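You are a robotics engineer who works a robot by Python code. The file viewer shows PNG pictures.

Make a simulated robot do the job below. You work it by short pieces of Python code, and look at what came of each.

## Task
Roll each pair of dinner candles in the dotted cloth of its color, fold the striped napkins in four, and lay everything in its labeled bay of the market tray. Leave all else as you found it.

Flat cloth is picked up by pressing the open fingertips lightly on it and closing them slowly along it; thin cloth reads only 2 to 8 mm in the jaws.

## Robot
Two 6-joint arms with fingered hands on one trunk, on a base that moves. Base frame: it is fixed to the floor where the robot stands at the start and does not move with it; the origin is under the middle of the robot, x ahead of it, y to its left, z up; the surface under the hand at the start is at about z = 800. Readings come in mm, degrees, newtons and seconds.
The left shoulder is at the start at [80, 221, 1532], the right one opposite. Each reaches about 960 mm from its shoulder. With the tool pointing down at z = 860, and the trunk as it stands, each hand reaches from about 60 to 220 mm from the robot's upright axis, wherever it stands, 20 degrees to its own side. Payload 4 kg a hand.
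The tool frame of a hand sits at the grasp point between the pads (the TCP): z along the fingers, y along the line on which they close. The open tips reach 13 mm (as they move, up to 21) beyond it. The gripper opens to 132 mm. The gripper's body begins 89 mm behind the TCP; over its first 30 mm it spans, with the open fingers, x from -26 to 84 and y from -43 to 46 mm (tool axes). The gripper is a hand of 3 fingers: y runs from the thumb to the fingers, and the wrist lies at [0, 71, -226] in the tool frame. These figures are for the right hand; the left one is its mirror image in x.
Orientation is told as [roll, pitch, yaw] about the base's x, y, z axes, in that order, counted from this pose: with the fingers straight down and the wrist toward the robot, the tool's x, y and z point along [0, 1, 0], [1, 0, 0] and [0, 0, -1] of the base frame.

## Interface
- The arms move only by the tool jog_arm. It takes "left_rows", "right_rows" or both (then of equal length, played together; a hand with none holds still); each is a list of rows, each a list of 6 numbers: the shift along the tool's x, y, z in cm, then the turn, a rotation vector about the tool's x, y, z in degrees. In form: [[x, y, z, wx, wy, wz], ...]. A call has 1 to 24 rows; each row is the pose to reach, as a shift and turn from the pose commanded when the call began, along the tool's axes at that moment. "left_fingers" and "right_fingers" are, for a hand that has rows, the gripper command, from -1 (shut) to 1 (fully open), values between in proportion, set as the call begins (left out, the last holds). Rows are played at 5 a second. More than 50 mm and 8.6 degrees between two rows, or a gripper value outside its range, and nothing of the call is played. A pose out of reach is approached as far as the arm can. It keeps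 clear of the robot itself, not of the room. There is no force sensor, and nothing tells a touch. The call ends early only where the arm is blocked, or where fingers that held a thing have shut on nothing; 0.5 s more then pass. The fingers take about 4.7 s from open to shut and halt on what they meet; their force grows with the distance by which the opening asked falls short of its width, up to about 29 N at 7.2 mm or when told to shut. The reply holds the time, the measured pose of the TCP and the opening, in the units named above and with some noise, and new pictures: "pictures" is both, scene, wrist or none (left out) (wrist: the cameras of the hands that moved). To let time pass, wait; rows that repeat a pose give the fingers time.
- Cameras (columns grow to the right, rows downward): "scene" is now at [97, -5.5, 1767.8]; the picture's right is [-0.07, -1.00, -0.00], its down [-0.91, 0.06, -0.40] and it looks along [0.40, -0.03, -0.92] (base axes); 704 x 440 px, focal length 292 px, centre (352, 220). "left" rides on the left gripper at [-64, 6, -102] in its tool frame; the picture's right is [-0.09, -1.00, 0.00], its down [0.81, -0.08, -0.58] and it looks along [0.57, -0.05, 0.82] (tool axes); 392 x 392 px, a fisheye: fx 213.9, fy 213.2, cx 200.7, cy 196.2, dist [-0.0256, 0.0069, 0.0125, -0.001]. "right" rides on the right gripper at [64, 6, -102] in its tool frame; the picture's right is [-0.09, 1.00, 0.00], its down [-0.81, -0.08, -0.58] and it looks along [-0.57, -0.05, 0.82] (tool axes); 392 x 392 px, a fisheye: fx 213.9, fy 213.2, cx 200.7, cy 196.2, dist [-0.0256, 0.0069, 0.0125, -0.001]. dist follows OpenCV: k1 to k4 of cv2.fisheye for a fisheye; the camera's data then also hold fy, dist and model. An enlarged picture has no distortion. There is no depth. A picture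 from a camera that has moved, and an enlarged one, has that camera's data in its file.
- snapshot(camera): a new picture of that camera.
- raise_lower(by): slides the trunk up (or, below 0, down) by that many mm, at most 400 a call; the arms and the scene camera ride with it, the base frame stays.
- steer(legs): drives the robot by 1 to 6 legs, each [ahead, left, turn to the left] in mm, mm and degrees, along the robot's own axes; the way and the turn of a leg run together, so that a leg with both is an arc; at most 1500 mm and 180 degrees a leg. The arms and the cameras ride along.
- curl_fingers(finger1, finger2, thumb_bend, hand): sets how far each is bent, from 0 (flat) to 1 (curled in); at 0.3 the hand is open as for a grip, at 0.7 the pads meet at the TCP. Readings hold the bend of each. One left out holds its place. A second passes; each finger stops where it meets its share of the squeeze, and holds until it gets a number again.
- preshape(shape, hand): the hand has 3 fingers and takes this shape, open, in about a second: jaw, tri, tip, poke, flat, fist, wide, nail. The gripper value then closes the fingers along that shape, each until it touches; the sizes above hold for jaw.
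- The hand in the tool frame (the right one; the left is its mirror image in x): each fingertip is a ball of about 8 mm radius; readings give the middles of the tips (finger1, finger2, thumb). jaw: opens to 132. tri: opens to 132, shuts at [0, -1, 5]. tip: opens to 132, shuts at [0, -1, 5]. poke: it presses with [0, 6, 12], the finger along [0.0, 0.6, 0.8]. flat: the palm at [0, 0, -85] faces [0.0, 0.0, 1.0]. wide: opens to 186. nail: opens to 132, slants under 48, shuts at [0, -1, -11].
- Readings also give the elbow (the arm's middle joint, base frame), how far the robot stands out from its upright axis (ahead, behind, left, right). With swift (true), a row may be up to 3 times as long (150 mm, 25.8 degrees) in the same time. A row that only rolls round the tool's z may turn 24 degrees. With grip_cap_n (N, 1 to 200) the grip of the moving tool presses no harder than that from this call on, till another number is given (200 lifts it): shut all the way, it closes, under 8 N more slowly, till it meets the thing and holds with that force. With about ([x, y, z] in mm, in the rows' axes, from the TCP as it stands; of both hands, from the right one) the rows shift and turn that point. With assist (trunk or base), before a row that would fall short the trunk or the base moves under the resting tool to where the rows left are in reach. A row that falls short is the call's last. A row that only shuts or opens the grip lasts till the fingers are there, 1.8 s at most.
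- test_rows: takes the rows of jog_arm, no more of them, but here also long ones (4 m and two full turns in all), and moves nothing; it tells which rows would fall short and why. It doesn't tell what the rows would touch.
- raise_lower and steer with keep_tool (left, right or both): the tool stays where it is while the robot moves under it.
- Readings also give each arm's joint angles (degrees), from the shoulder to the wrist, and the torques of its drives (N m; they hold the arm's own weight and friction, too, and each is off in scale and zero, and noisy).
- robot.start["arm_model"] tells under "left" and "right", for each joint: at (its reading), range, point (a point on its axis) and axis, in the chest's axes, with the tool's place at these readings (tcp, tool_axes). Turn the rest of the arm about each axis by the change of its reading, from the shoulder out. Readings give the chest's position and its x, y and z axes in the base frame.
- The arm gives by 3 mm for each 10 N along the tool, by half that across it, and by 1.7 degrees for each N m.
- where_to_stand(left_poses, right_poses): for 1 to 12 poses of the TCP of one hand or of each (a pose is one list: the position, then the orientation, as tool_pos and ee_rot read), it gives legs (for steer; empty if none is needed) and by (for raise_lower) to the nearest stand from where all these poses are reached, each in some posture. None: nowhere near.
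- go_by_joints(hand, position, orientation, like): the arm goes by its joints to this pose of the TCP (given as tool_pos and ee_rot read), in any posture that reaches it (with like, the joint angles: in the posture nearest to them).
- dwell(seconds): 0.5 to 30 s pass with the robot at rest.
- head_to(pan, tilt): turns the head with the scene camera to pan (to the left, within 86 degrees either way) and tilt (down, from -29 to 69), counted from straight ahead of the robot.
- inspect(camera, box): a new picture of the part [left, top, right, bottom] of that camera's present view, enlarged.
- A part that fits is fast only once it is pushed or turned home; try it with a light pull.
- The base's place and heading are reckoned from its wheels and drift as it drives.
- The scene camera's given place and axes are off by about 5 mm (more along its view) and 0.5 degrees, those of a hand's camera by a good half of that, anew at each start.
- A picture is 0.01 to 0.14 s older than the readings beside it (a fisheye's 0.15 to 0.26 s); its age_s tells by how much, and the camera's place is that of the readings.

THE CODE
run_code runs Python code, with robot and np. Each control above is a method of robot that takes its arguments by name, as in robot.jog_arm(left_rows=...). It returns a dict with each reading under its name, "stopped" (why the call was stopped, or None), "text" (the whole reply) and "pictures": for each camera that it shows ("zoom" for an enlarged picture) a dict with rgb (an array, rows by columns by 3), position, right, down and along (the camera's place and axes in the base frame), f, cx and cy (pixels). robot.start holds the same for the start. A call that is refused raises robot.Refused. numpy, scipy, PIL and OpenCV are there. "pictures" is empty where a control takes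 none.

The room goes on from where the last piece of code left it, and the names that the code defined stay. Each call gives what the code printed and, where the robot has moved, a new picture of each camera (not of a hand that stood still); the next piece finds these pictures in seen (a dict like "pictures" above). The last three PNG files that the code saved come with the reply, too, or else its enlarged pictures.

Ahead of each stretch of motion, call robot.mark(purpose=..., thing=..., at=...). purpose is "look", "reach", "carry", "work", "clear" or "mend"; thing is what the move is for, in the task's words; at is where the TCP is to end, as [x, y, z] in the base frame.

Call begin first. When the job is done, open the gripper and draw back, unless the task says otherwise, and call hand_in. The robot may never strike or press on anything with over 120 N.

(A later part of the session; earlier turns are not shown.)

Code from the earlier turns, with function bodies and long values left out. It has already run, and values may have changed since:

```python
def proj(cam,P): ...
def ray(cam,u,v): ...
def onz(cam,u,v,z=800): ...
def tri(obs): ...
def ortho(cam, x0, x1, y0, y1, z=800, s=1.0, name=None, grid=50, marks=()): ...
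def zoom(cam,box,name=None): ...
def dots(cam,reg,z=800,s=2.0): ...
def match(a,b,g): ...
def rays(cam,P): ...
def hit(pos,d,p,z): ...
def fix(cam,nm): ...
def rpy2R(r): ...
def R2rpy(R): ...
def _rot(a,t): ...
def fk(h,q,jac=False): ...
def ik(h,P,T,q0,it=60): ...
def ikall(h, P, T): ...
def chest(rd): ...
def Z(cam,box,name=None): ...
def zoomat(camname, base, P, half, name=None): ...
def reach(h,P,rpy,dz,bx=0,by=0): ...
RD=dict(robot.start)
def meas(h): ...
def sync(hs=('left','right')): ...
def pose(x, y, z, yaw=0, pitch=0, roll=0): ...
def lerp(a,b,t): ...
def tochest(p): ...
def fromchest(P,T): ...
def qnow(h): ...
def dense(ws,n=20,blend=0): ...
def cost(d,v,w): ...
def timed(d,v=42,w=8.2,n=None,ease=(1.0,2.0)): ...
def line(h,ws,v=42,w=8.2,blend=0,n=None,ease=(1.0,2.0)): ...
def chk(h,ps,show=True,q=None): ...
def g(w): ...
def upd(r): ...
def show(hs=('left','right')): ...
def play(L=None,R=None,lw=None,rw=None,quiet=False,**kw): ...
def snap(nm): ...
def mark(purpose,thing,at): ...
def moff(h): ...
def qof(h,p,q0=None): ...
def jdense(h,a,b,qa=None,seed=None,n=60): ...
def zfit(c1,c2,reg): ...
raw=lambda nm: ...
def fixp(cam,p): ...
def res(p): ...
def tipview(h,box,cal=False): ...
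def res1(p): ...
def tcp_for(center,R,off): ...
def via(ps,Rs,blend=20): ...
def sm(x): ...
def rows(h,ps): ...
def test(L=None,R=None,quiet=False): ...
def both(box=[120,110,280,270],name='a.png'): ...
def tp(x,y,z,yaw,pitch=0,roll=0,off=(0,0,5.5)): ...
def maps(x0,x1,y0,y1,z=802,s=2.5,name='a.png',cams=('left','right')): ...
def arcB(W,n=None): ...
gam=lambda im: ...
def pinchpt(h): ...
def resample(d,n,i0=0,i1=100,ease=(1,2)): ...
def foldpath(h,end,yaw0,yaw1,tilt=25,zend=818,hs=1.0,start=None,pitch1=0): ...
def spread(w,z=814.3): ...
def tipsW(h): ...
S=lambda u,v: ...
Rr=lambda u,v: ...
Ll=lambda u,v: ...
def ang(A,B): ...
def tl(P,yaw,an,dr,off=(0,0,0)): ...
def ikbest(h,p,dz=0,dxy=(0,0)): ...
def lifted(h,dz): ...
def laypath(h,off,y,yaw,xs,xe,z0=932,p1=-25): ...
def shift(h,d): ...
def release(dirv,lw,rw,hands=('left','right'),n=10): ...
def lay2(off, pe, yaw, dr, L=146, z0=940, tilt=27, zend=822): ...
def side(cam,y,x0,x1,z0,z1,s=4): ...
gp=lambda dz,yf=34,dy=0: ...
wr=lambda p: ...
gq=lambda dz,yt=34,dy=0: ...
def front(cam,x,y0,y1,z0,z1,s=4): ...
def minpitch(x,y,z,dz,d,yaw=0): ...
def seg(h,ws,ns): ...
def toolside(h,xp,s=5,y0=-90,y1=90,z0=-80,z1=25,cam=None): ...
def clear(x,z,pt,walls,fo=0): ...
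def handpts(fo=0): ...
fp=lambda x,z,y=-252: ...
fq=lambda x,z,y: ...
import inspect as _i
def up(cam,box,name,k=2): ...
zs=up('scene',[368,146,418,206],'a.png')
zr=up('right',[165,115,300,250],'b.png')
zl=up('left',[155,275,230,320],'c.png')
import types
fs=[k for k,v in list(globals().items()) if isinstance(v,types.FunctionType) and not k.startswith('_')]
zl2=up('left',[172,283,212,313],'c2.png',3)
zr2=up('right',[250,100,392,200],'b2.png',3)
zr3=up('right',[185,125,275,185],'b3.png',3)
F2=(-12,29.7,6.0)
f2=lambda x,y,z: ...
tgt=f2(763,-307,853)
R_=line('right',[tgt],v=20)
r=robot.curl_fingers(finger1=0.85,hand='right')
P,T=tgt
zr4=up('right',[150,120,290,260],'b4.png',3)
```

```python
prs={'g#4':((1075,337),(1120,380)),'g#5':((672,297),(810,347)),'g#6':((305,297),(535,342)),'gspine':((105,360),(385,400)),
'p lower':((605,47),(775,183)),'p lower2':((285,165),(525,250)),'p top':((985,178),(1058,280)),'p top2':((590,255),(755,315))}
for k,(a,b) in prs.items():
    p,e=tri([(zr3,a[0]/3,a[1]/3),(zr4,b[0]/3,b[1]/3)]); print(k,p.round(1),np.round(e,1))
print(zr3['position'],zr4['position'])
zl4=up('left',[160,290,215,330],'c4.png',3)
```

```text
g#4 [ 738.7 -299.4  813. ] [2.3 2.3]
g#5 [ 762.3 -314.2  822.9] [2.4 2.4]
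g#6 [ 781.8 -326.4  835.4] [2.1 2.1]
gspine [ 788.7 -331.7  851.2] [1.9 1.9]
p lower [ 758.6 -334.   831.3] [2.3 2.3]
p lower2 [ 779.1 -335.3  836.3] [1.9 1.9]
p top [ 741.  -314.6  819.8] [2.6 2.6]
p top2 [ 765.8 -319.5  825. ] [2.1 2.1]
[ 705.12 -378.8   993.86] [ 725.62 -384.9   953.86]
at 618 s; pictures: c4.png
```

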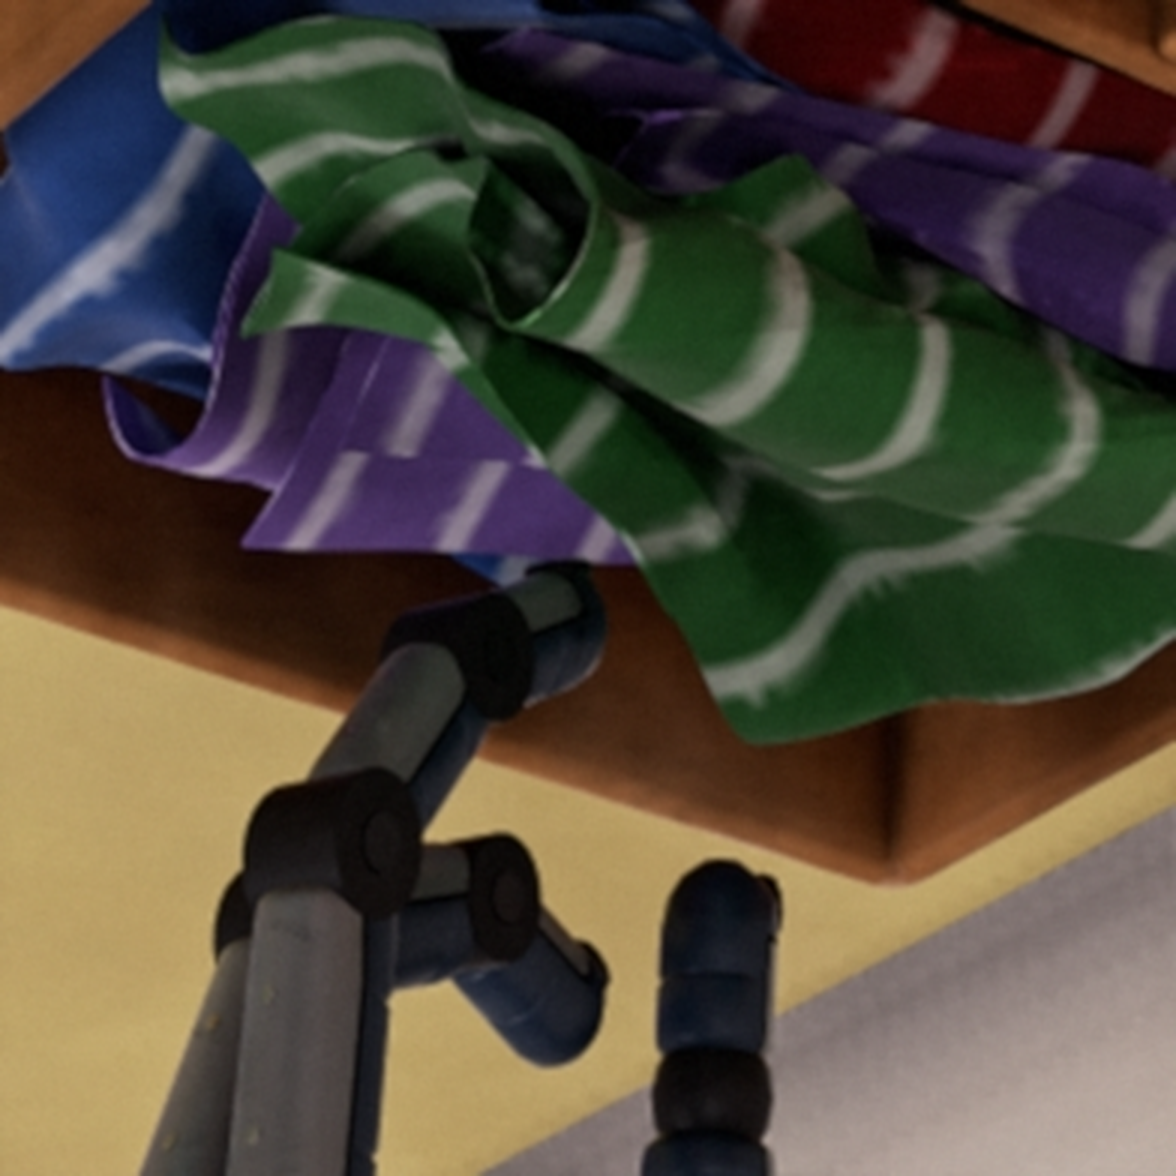

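```python
prs={'p top stripe1':((400,455),(1058,280)),'p low stripe1':((298,547),(1115,122)),'p low stripe2':((452,550),(775,183)),'p low stripe3':((592,558),(525,250))}
for k,(a,b) in prs.items():
    p,e=tri([(zl4,a[0]/3,a[1]/3),(zr4,b[0]/3,b[1]/3)]); print(k,p.round(1),np.round(e,1))
W=tipsW('right'); print('tips in left view',proj(zl4,W)*3)
print('tips in right view',proj(zr4,W)*3)
for z in (820,825,830,835):
    print(z,[onz(zr4,u/3,v/3,z).round() [:2] for u,v in ((1120,380),(810,347),(535,342),(385,400),(880,500))])
print('floor', [onz(zl4,888/3,712/3,z).round() for z in (805,810)], tri([(zl4,888/3,712/3),(zr,40/2,765/2)]))
```

```text
p top stripe1 [ 741.7 -320.   832.1] [0.1 0.1]
p low stripe1 [ 734.7 -336.   841.5] [0.4 0.4]
p low stripe2 [ 760.1 -334.9  835.5] [0.4 0.4]
p low stripe3 [ 784.2 -332.7  831.1] [0.5 0.5]
tips in left view [[548.97 997.65]
 [559.93 612.35]
 [718.25 925.21]]
tips in right view [[161.12 576.09]
 [790.18 620.74]
 [ 12.04 576.76]]
820 [array([ 740., -302.]), array([ 766., -312.]), array([ 792., -319.]), array([ 811., -316.]), array([ 764., -294.])]
825 [array([ 740., -306.]), array([ 764., -315.]), array([ 789., -321.]), array([ 807., -318.]), array([ 762., -297.])]
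830 [array([ 739., -309.]), array([ 763., -317.]), array([ 787., -324.]), array([ 804., -321.]), array([ 761., -300.])]
835 [array([ 739., -312.]), array([ 761., -320.]), array([ 784., -326.]), array([ 801., -324.]), array([ 759., -304.])]
floor [array([ 892., -403.,  805.]), array([ 885., -393.,  810.])] (array([ 805.56, -262.44,  893.31]), [22.56207329138357, 22.562073291383516])
at 618 s; pictures: none, as the robot has not moved
```

```python
d=np.array([np.cos(np.radians(-18)),np.sin(np.radians(-18))])
s0=np.array([765,-311.5])
ps=[f2(764,-310,846),f2(*s0,840),f2(*s0,836.5),f2(*(s0+4*d),836),f2(*(s0+8*d),836),f2(*(s0+12*d),836)]
test(R=ps)
mark('mend','green striped napkin',f2(*(s0+28*d),836)[0])
play(R=ps)
print(tipsW('right'))
zr5=up('right',[150,100,392,260],'b5.png',3)
zs5=up('scene',[368,146,418,206],'a5.png')
zl5=up('left',[160,290,215,330],'c5.png',3)
```

```text
every row is in reach
right fingertips at the last pose, as now bent (base frame): [[801.0, -351.0, 870.0], [777.0, -315.0, 837.0], [827.0, -345.0, 857.0]]
right [797.9, -335.2, 850.8] [-6.5, 19.1, 160.8] w 14.2 err [0.5 0.6 0.8] tips [[11.7, -14.2, -17.4], [-11.9, 29.5, 6.7], [-0.2, -30.9, 3.5]] q [  -0.   12.   72.  -26.  -28. -142.] tq [0.45, 15.1, -0.24, 5.37, -0.42, 0.95, 0.13]
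t 619.5 chest [125.1, -95.7, 1470.8] stopped None
[[ 801.2 -350.7  870.5]
 [ 777.4 -314.7  836.1]
 [ 826.7 -344.6  857.6]]
at 620 s; pictures: scene, right, b5.png, a5.png, c5.png
```

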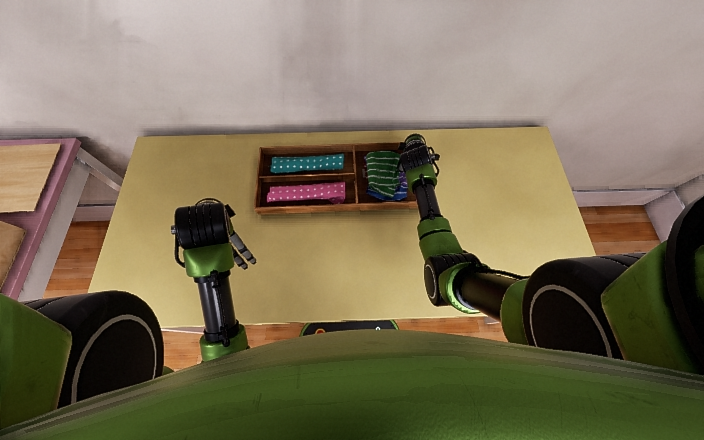

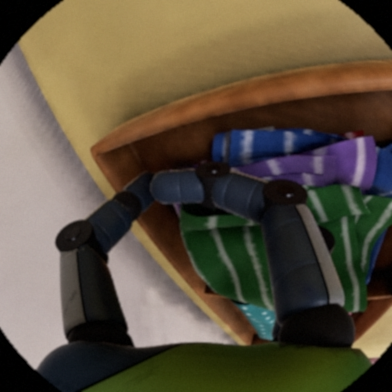

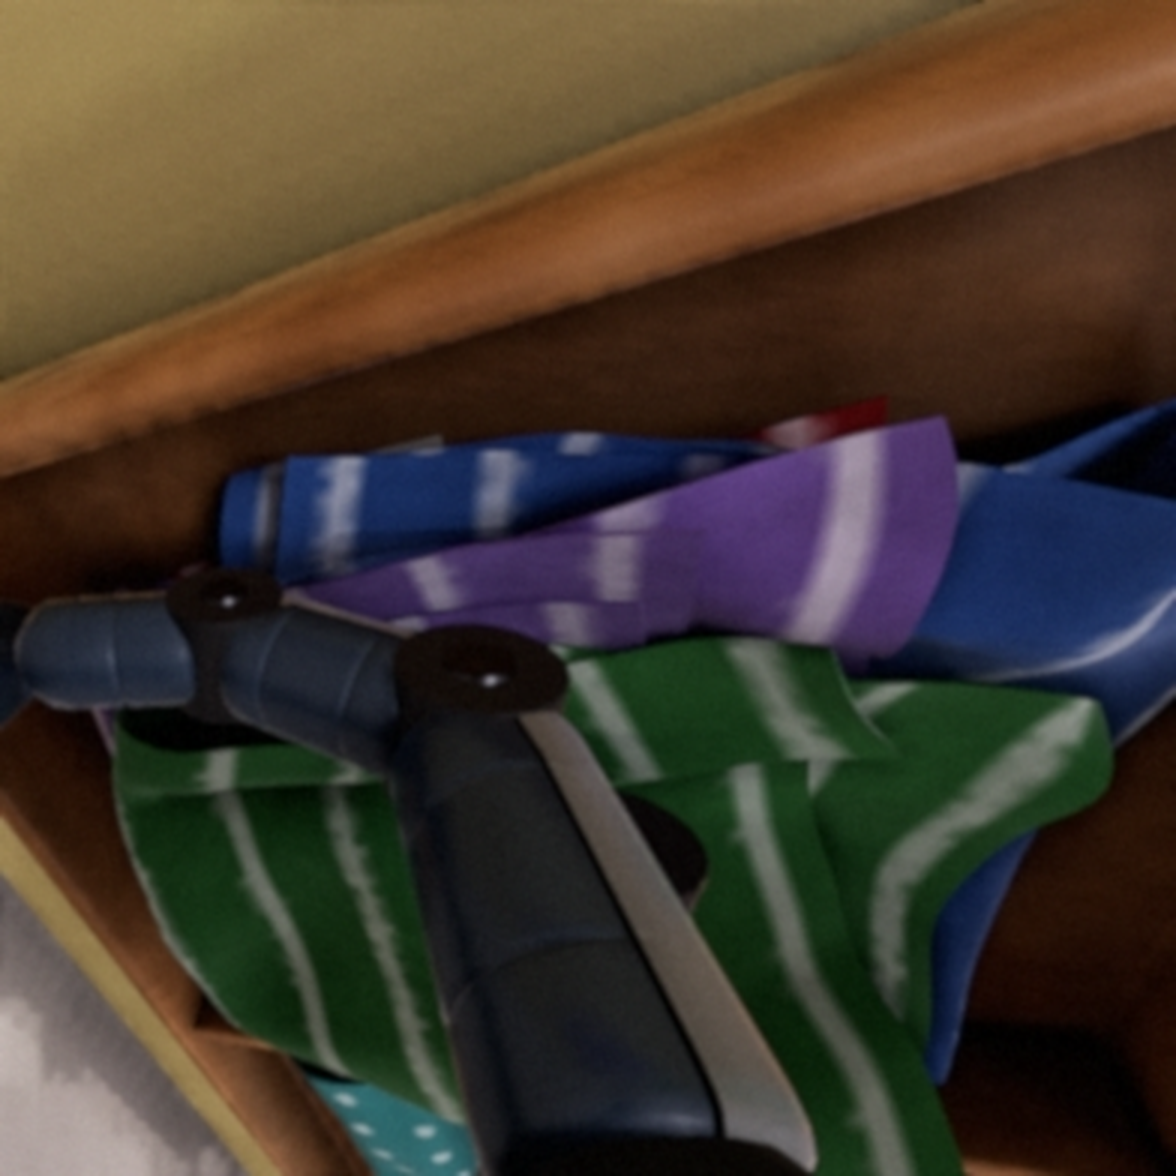

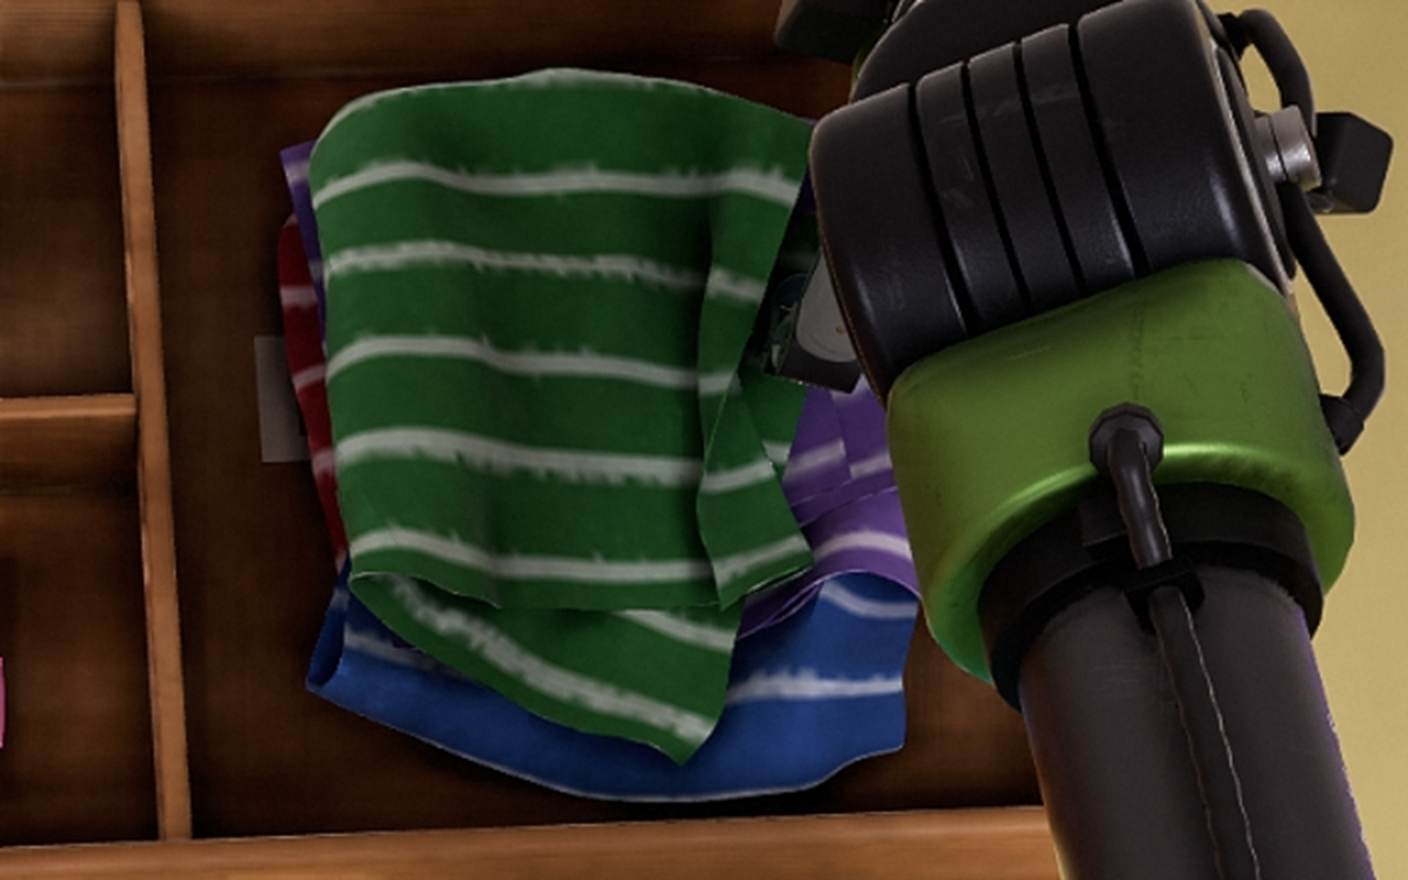

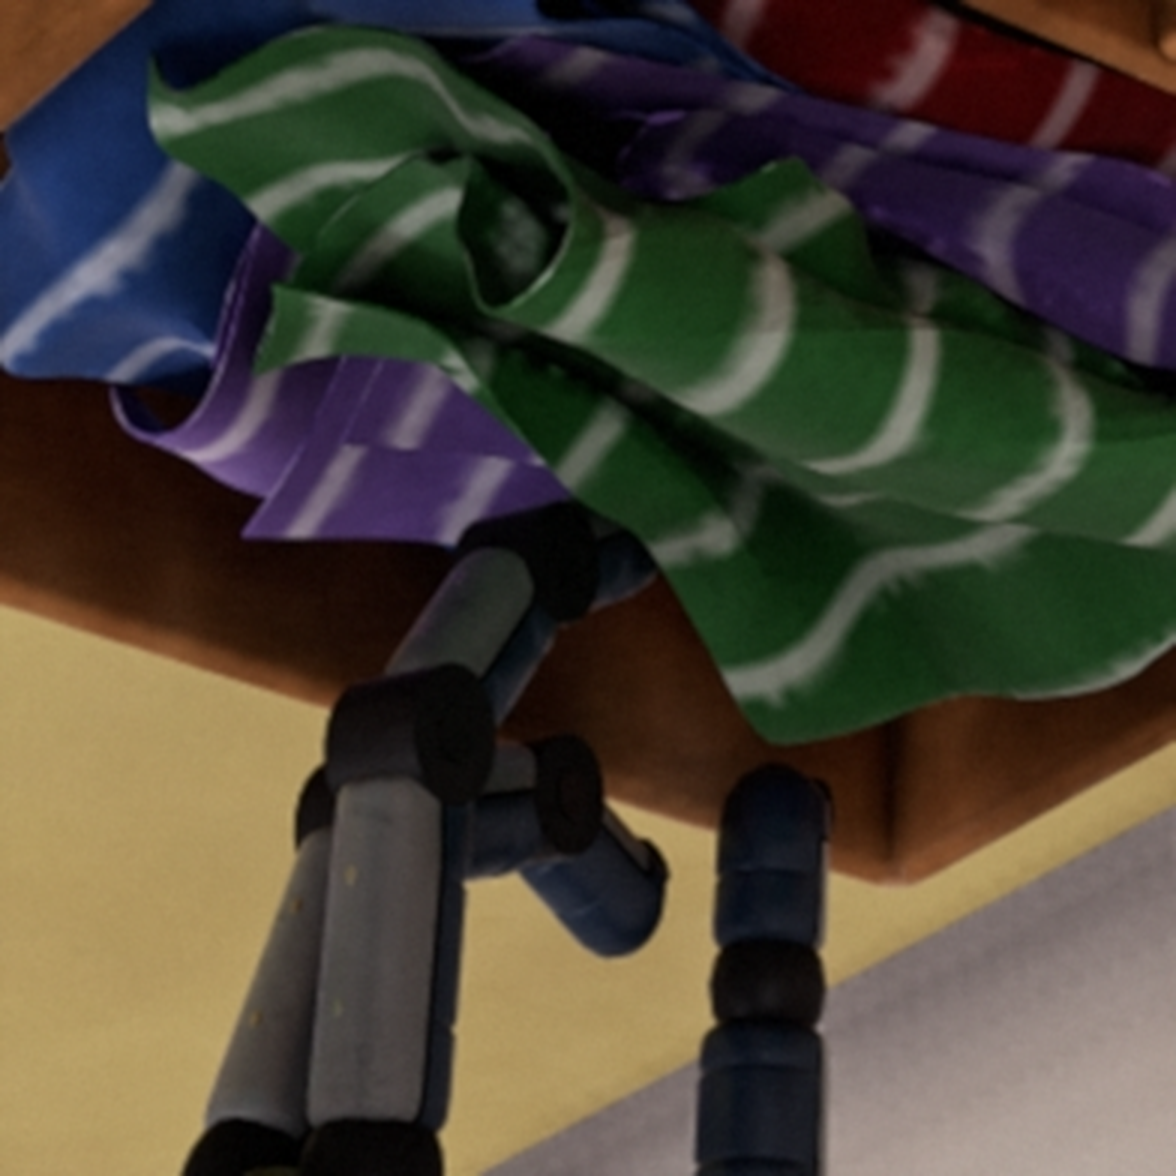

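```python
s1=s0+12*d
d2=np.array([np.cos(np.radians(-6)),np.sin(np.radians(-6))])
ps=[f2(*(s1+k*d2),z) for k,z in ((2,834.5),(6,834),(10,834),(14,834))]
test(R=ps)
play(R=ps)
print(tipsW('right'))
zr6=up('right',[150,100,392,260],'b6.png',3)
zs6=up('scene',[368,146,418,206],'a6.png')
zl6=up('left',[160,290,215,330],'c6.png',3)
```

```text
every row is in reach
right fingertips at the last pose, as now bent (base frame): [[815.0, -353.0, 868.0], [790.0, -316.0, 835.0], [841.0, -347.0, 855.0]]
right [811.7, -336.7, 848.4] [-6.5, 19.1, 160.8] w 14.2 err [0.4 0.6 0.4] tips [[11.7, -14.2, -17.4], [-11.9, 29.5, 6.7], [-0.2, -30.9, 3.5]] q [  -0.   15.   68.  -27.  -27. -142.] tq [0.77, 15.62, -0.13, 5.29, -0.43, 0.93, 0.13]
t 620.8 chest [125.3, -95.6, 1470.8] stopped None
[[ 815.  -352.2  868.1]
 [ 791.2 -316.2  833.7]
 [ 840.5 -346.1  855.2]]
at 621 s; pictures: scene, right, b6.png, a6.png, c6.png
```

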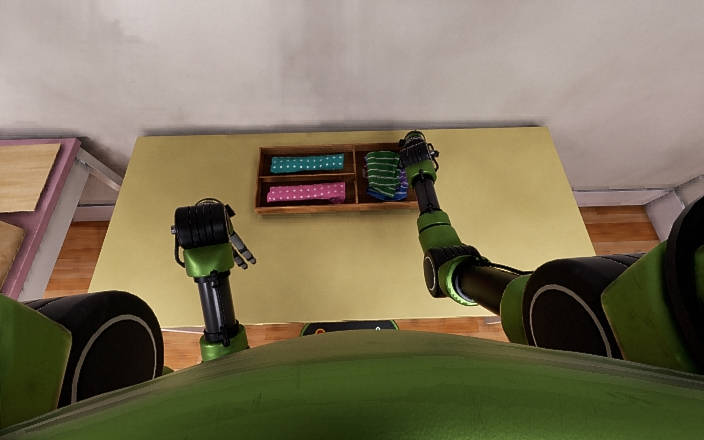

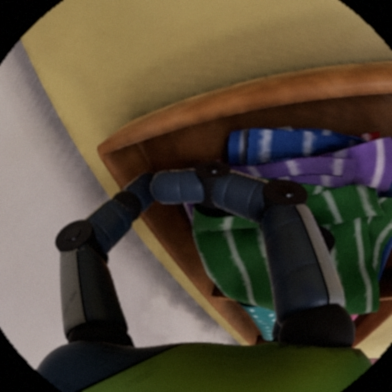

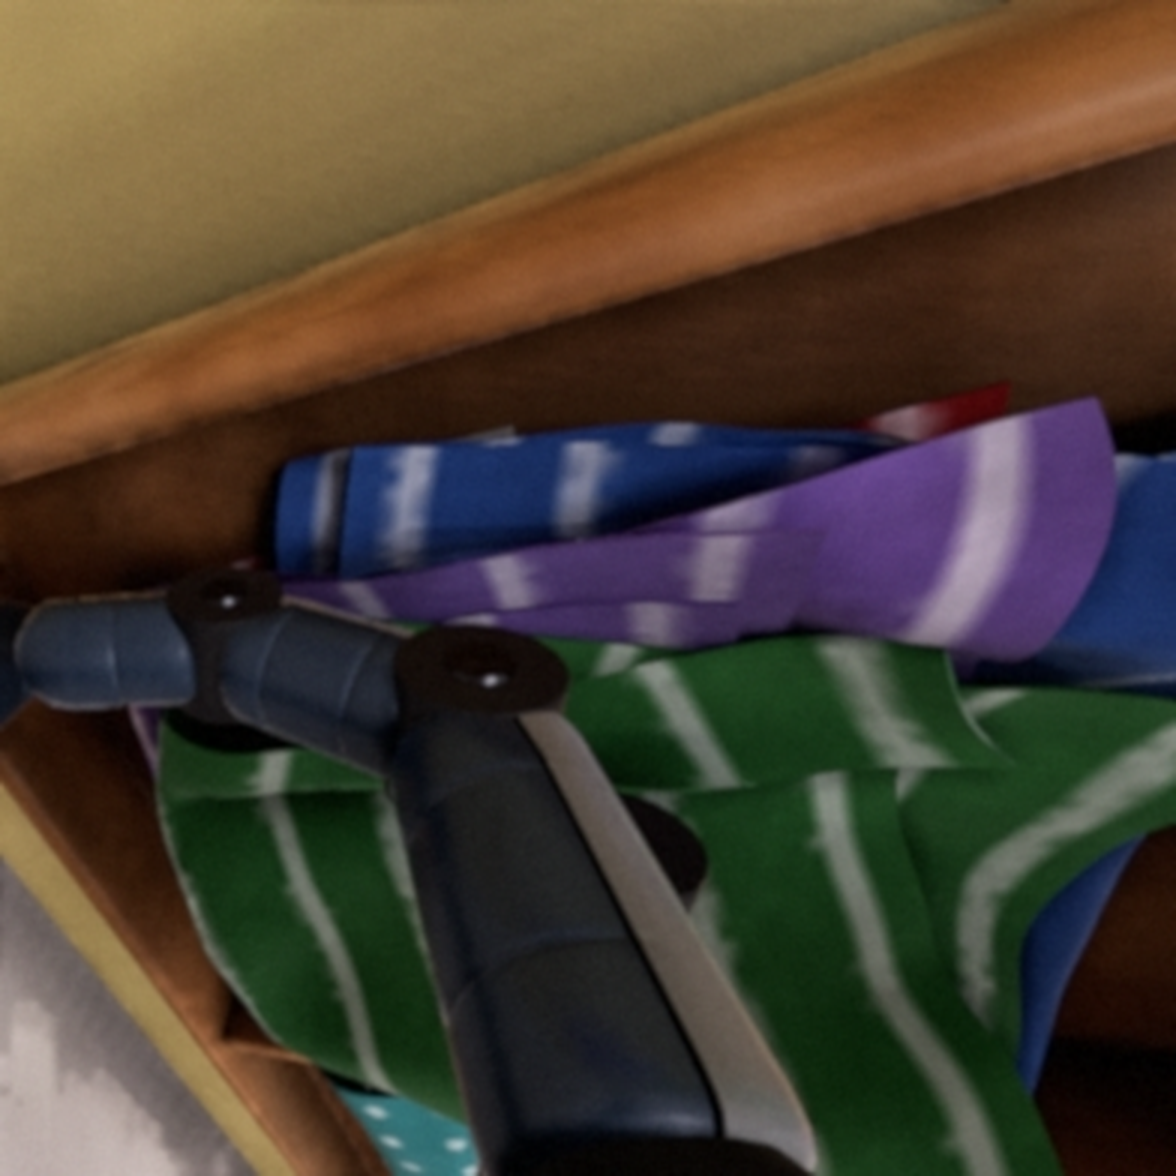

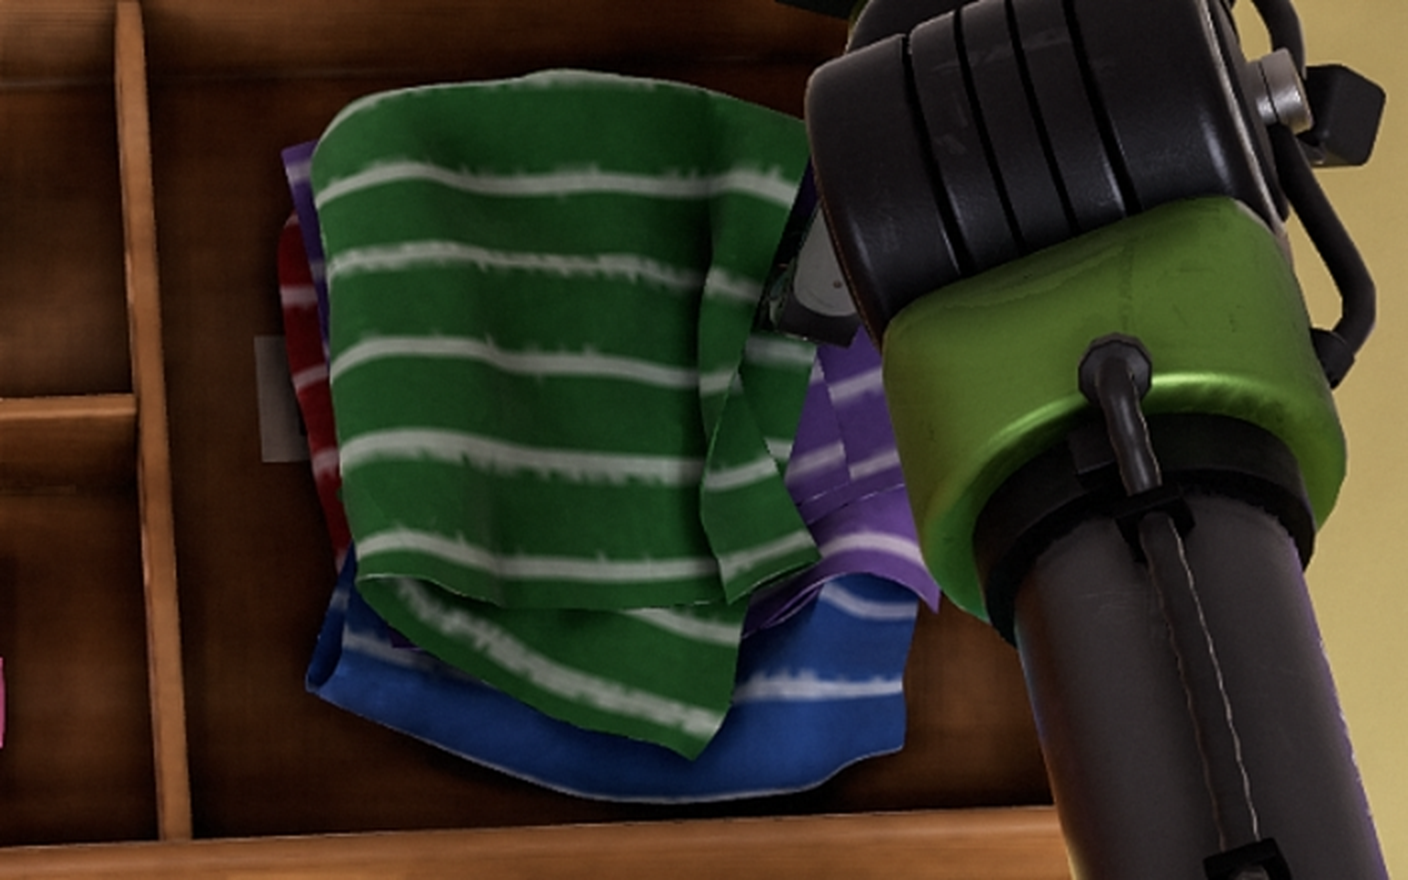

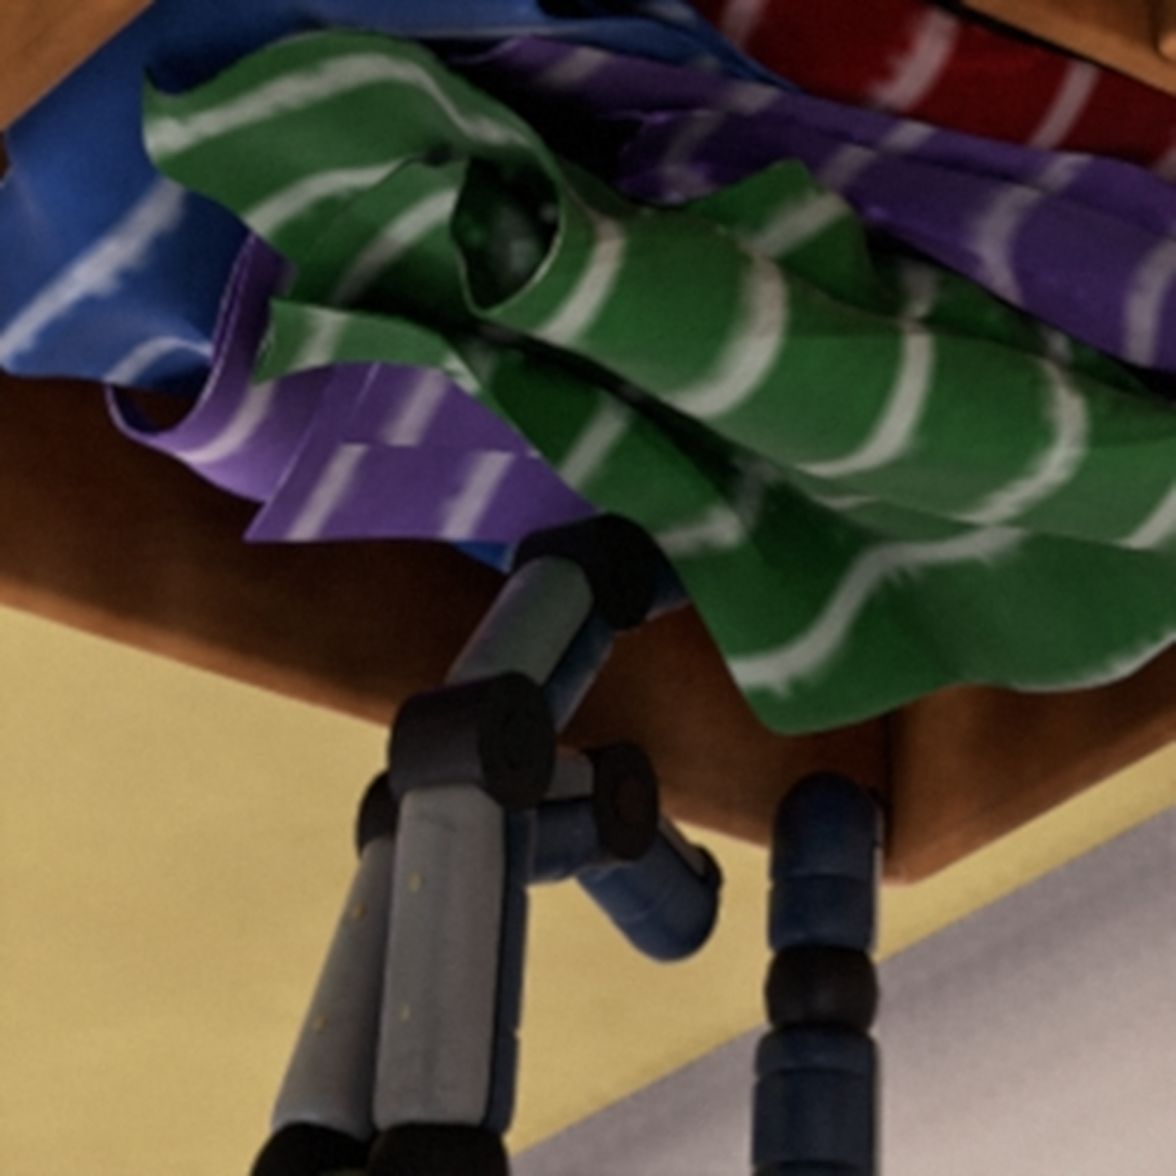

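```python
c=seen['right']; cr=fix(c,'right')
print('far right rim corner',tri([(zl6,890/3,880/3),(cr,103,152)]))
ps=[f2(790,-317,843),f2(777,-316,848),f2(765,-314,843),f2(763,-313,834),f2(763,-313,828),f2(767,-313.3,827.5),f2(771,-313.6,827.5),f2(775,-314,827.5)]
test(R=ps)
mark('mend','green striped napkin',f2(790,-315.5,827.5)[0])
play(R=ps)
print(tipsW('right'))
zr7=up('right',[150,100,392,260],'b7.png',3)
zs7=up('scene',[368,146,418,206],'a7.png')
zl7=up('left',[160,290,215,330],'c7.png',3)
```

```text
far right rim corner (array([ 872.69, -374.42,  844.64]), [0.09440720967204444, 0.0944072096721128])
every row is in reach
right fingertips at the last pose, as now bent (base frame): [[800.0, -350.0, 862.0], [775.0, -313.0, 828.0], [825.0, -344.0, 849.0]]
right [796.6, -334.3, 842.3] [-6.5, 19.1, 160.8] w 14.2 err [0.6 0.3 0.8] tips [[11.7, -14.2, -17.4], [-11.9, 29.5, 6.7], [-0.2, -30.9, 3.5]] q [  -0.   12.   70.  -27.  -27. -141.] tq [0.34, 14.89, -0.28, 5.43, -0.43, 0.86, 0.15]
t 622.8 chest [125.2, -95.7, 1470.8] stopped None
[[ 799.9 -349.8  862. ]
 [ 776.1 -313.8  827.6]
 [ 825.4 -343.7  849.1]]
at 623 s; pictures: scene, right, b7.png, a7.png, c7.png
```

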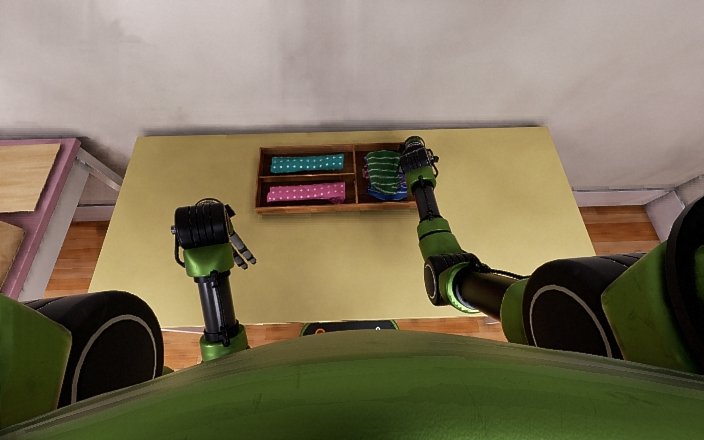

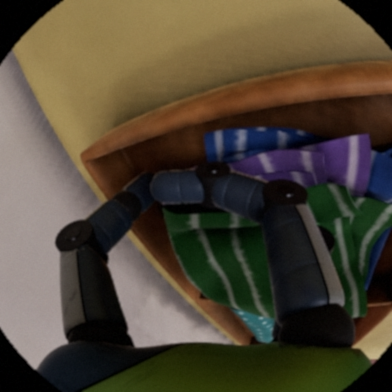

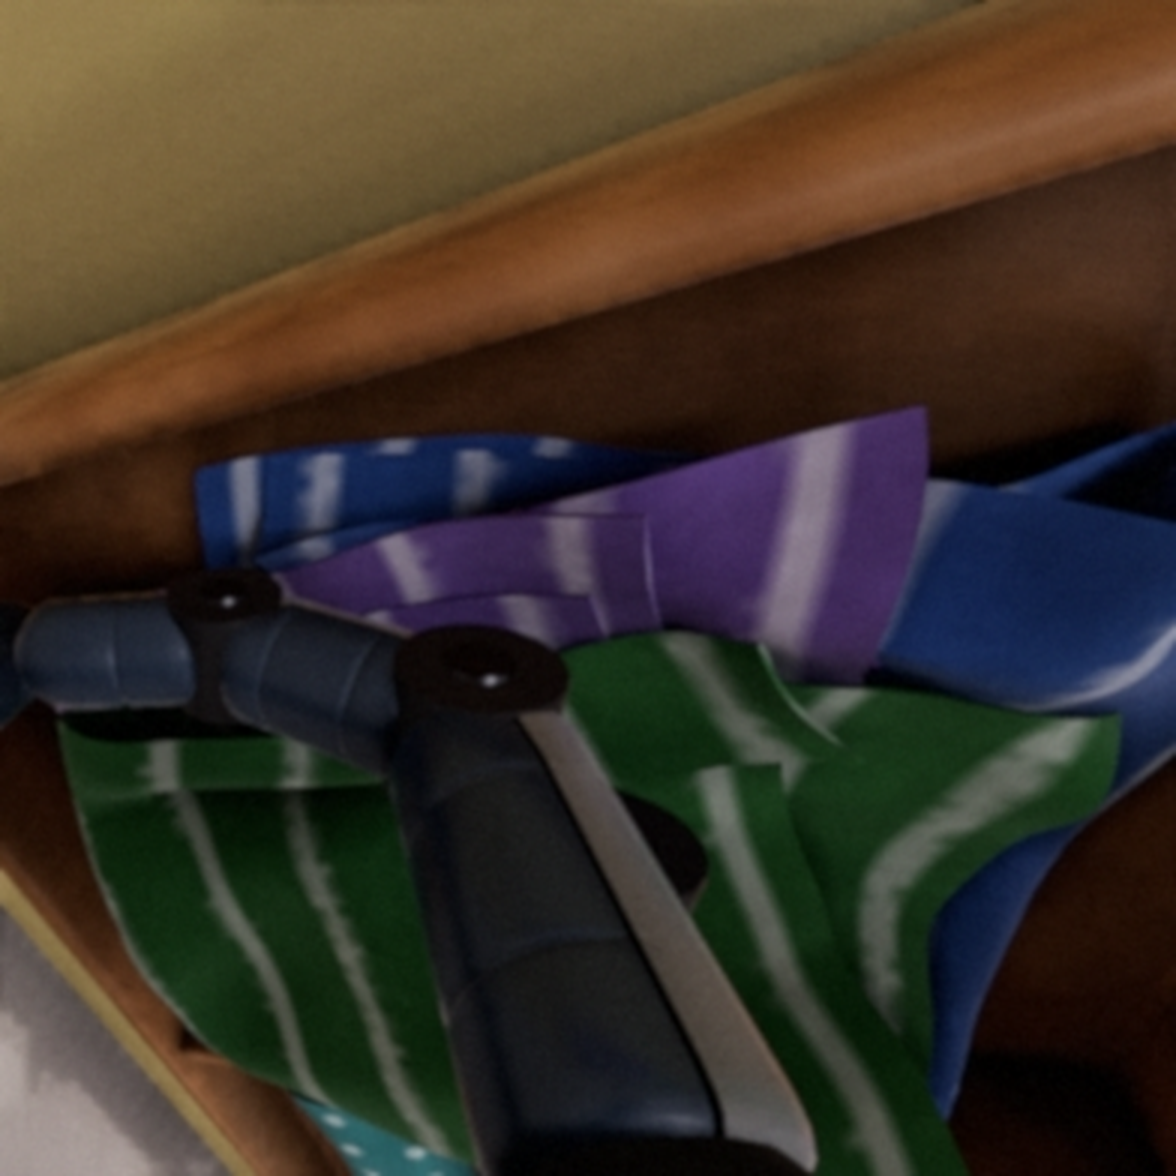

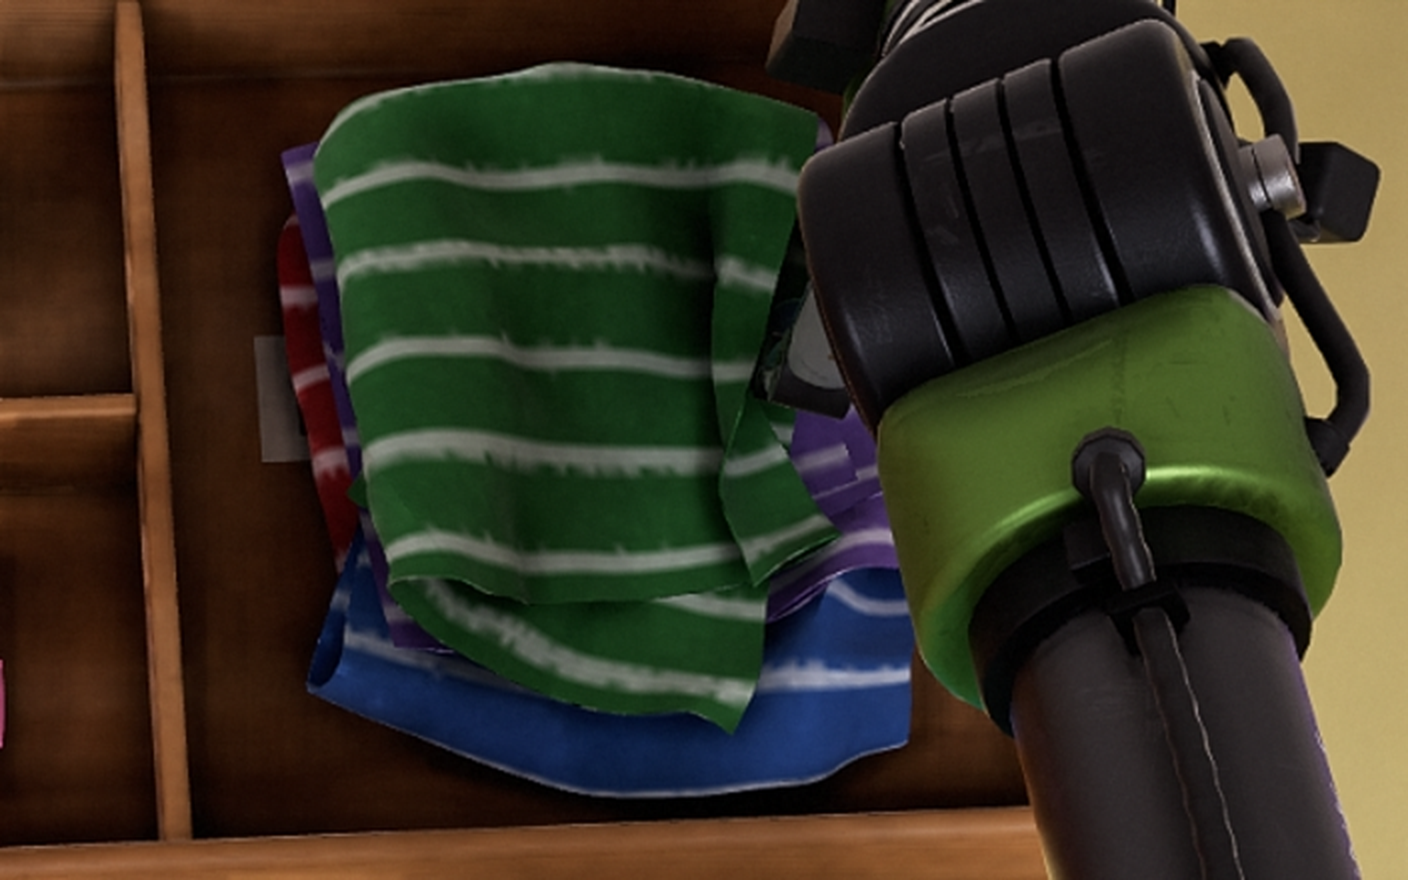

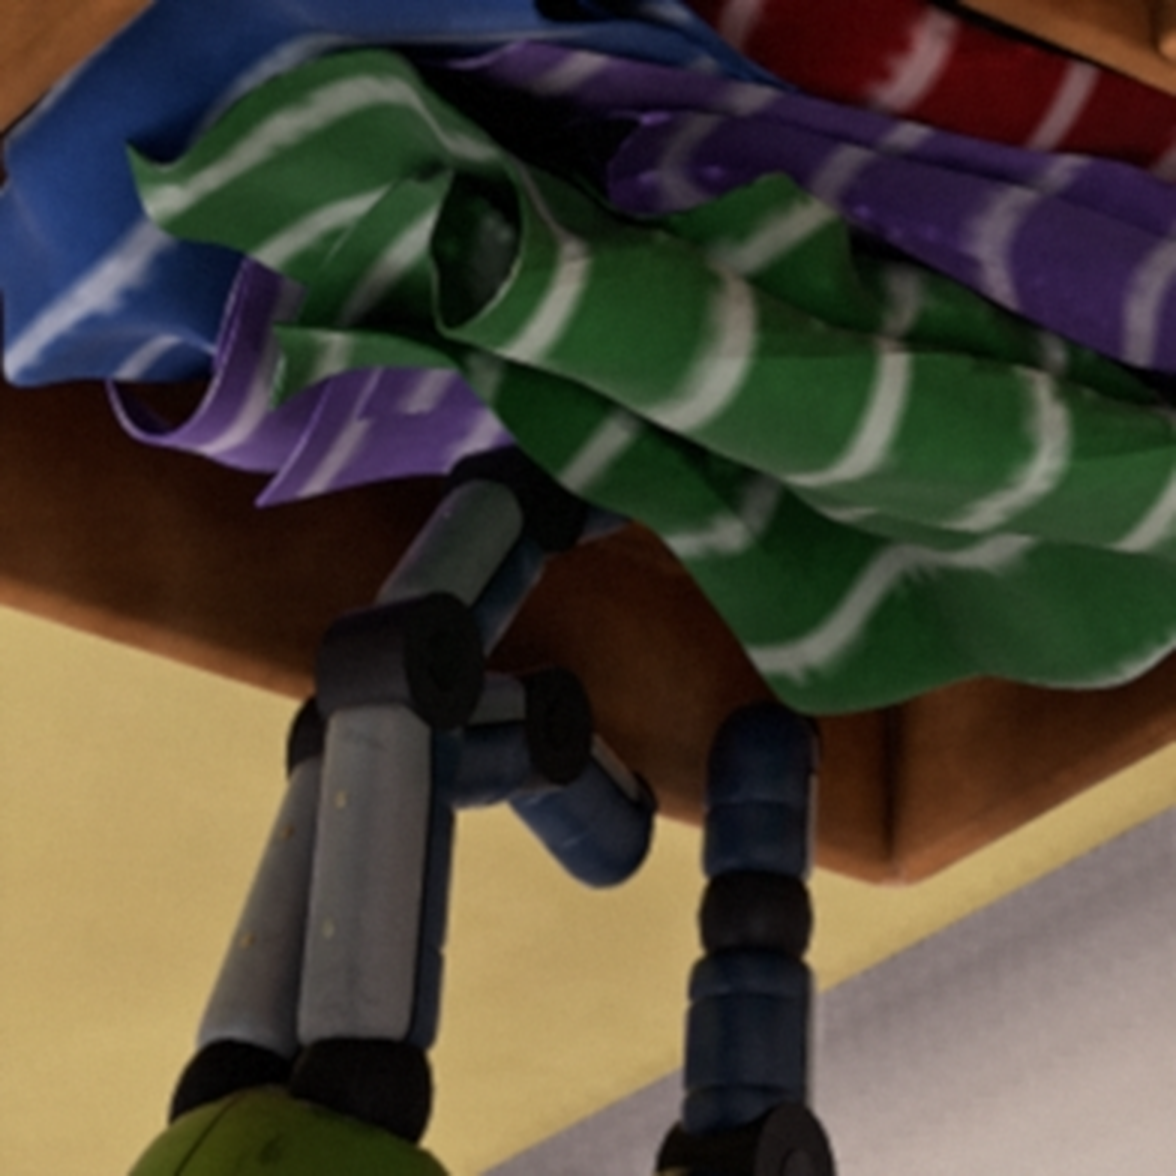

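```python
ps=[f2(779,-313.7,828.5),f2(783,-313.4,828.8),f2(787,-313,829),f2(789,-313.5,833),f2(789,-316,843),f2(787,-321,860),f2(780,-328,882)]
test(R=ps)
play(R=ps)
print(tipsW('right'))
zr8=up('right',[130,80,392,280],'b8.png',3)
zs8=up('scene',[368,146,418,206],'a8.png')
zl8=up('left',[160,285,220,330],'c8.png',3)
```

```text
every row is in reach
right fingertips at the last pose, as now bent (base frame): [[804.0, -364.0, 916.0], [780.0, -328.0, 883.0], [830.0, -358.0, 903.0]]
right [800.9, -348.2, 896.7] [-6.6, 19.1, 160.8] w 14.2 err [-0.1  0.4  0.7] tips [[11.7, -14.2, -17.4], [-11.9, 29.5, 6.7], [-0.2, -30.9, 3.5]] q [   1.   12.   80.  -18.  -35. -151.] tq [0.39, 14.25, -0.21, 5.92, -0.4, 0.81, 0.13]
t 624.7 chest [124.9, -95.7, 1470.8] stopped None
[[ 804.2 -363.8  916.4]
 [ 780.3 -327.7  882.1]
 [ 829.7 -357.6  903.5]]
at 625 s; pictures: scene, right, b8.png, a8.png, c8.png
```

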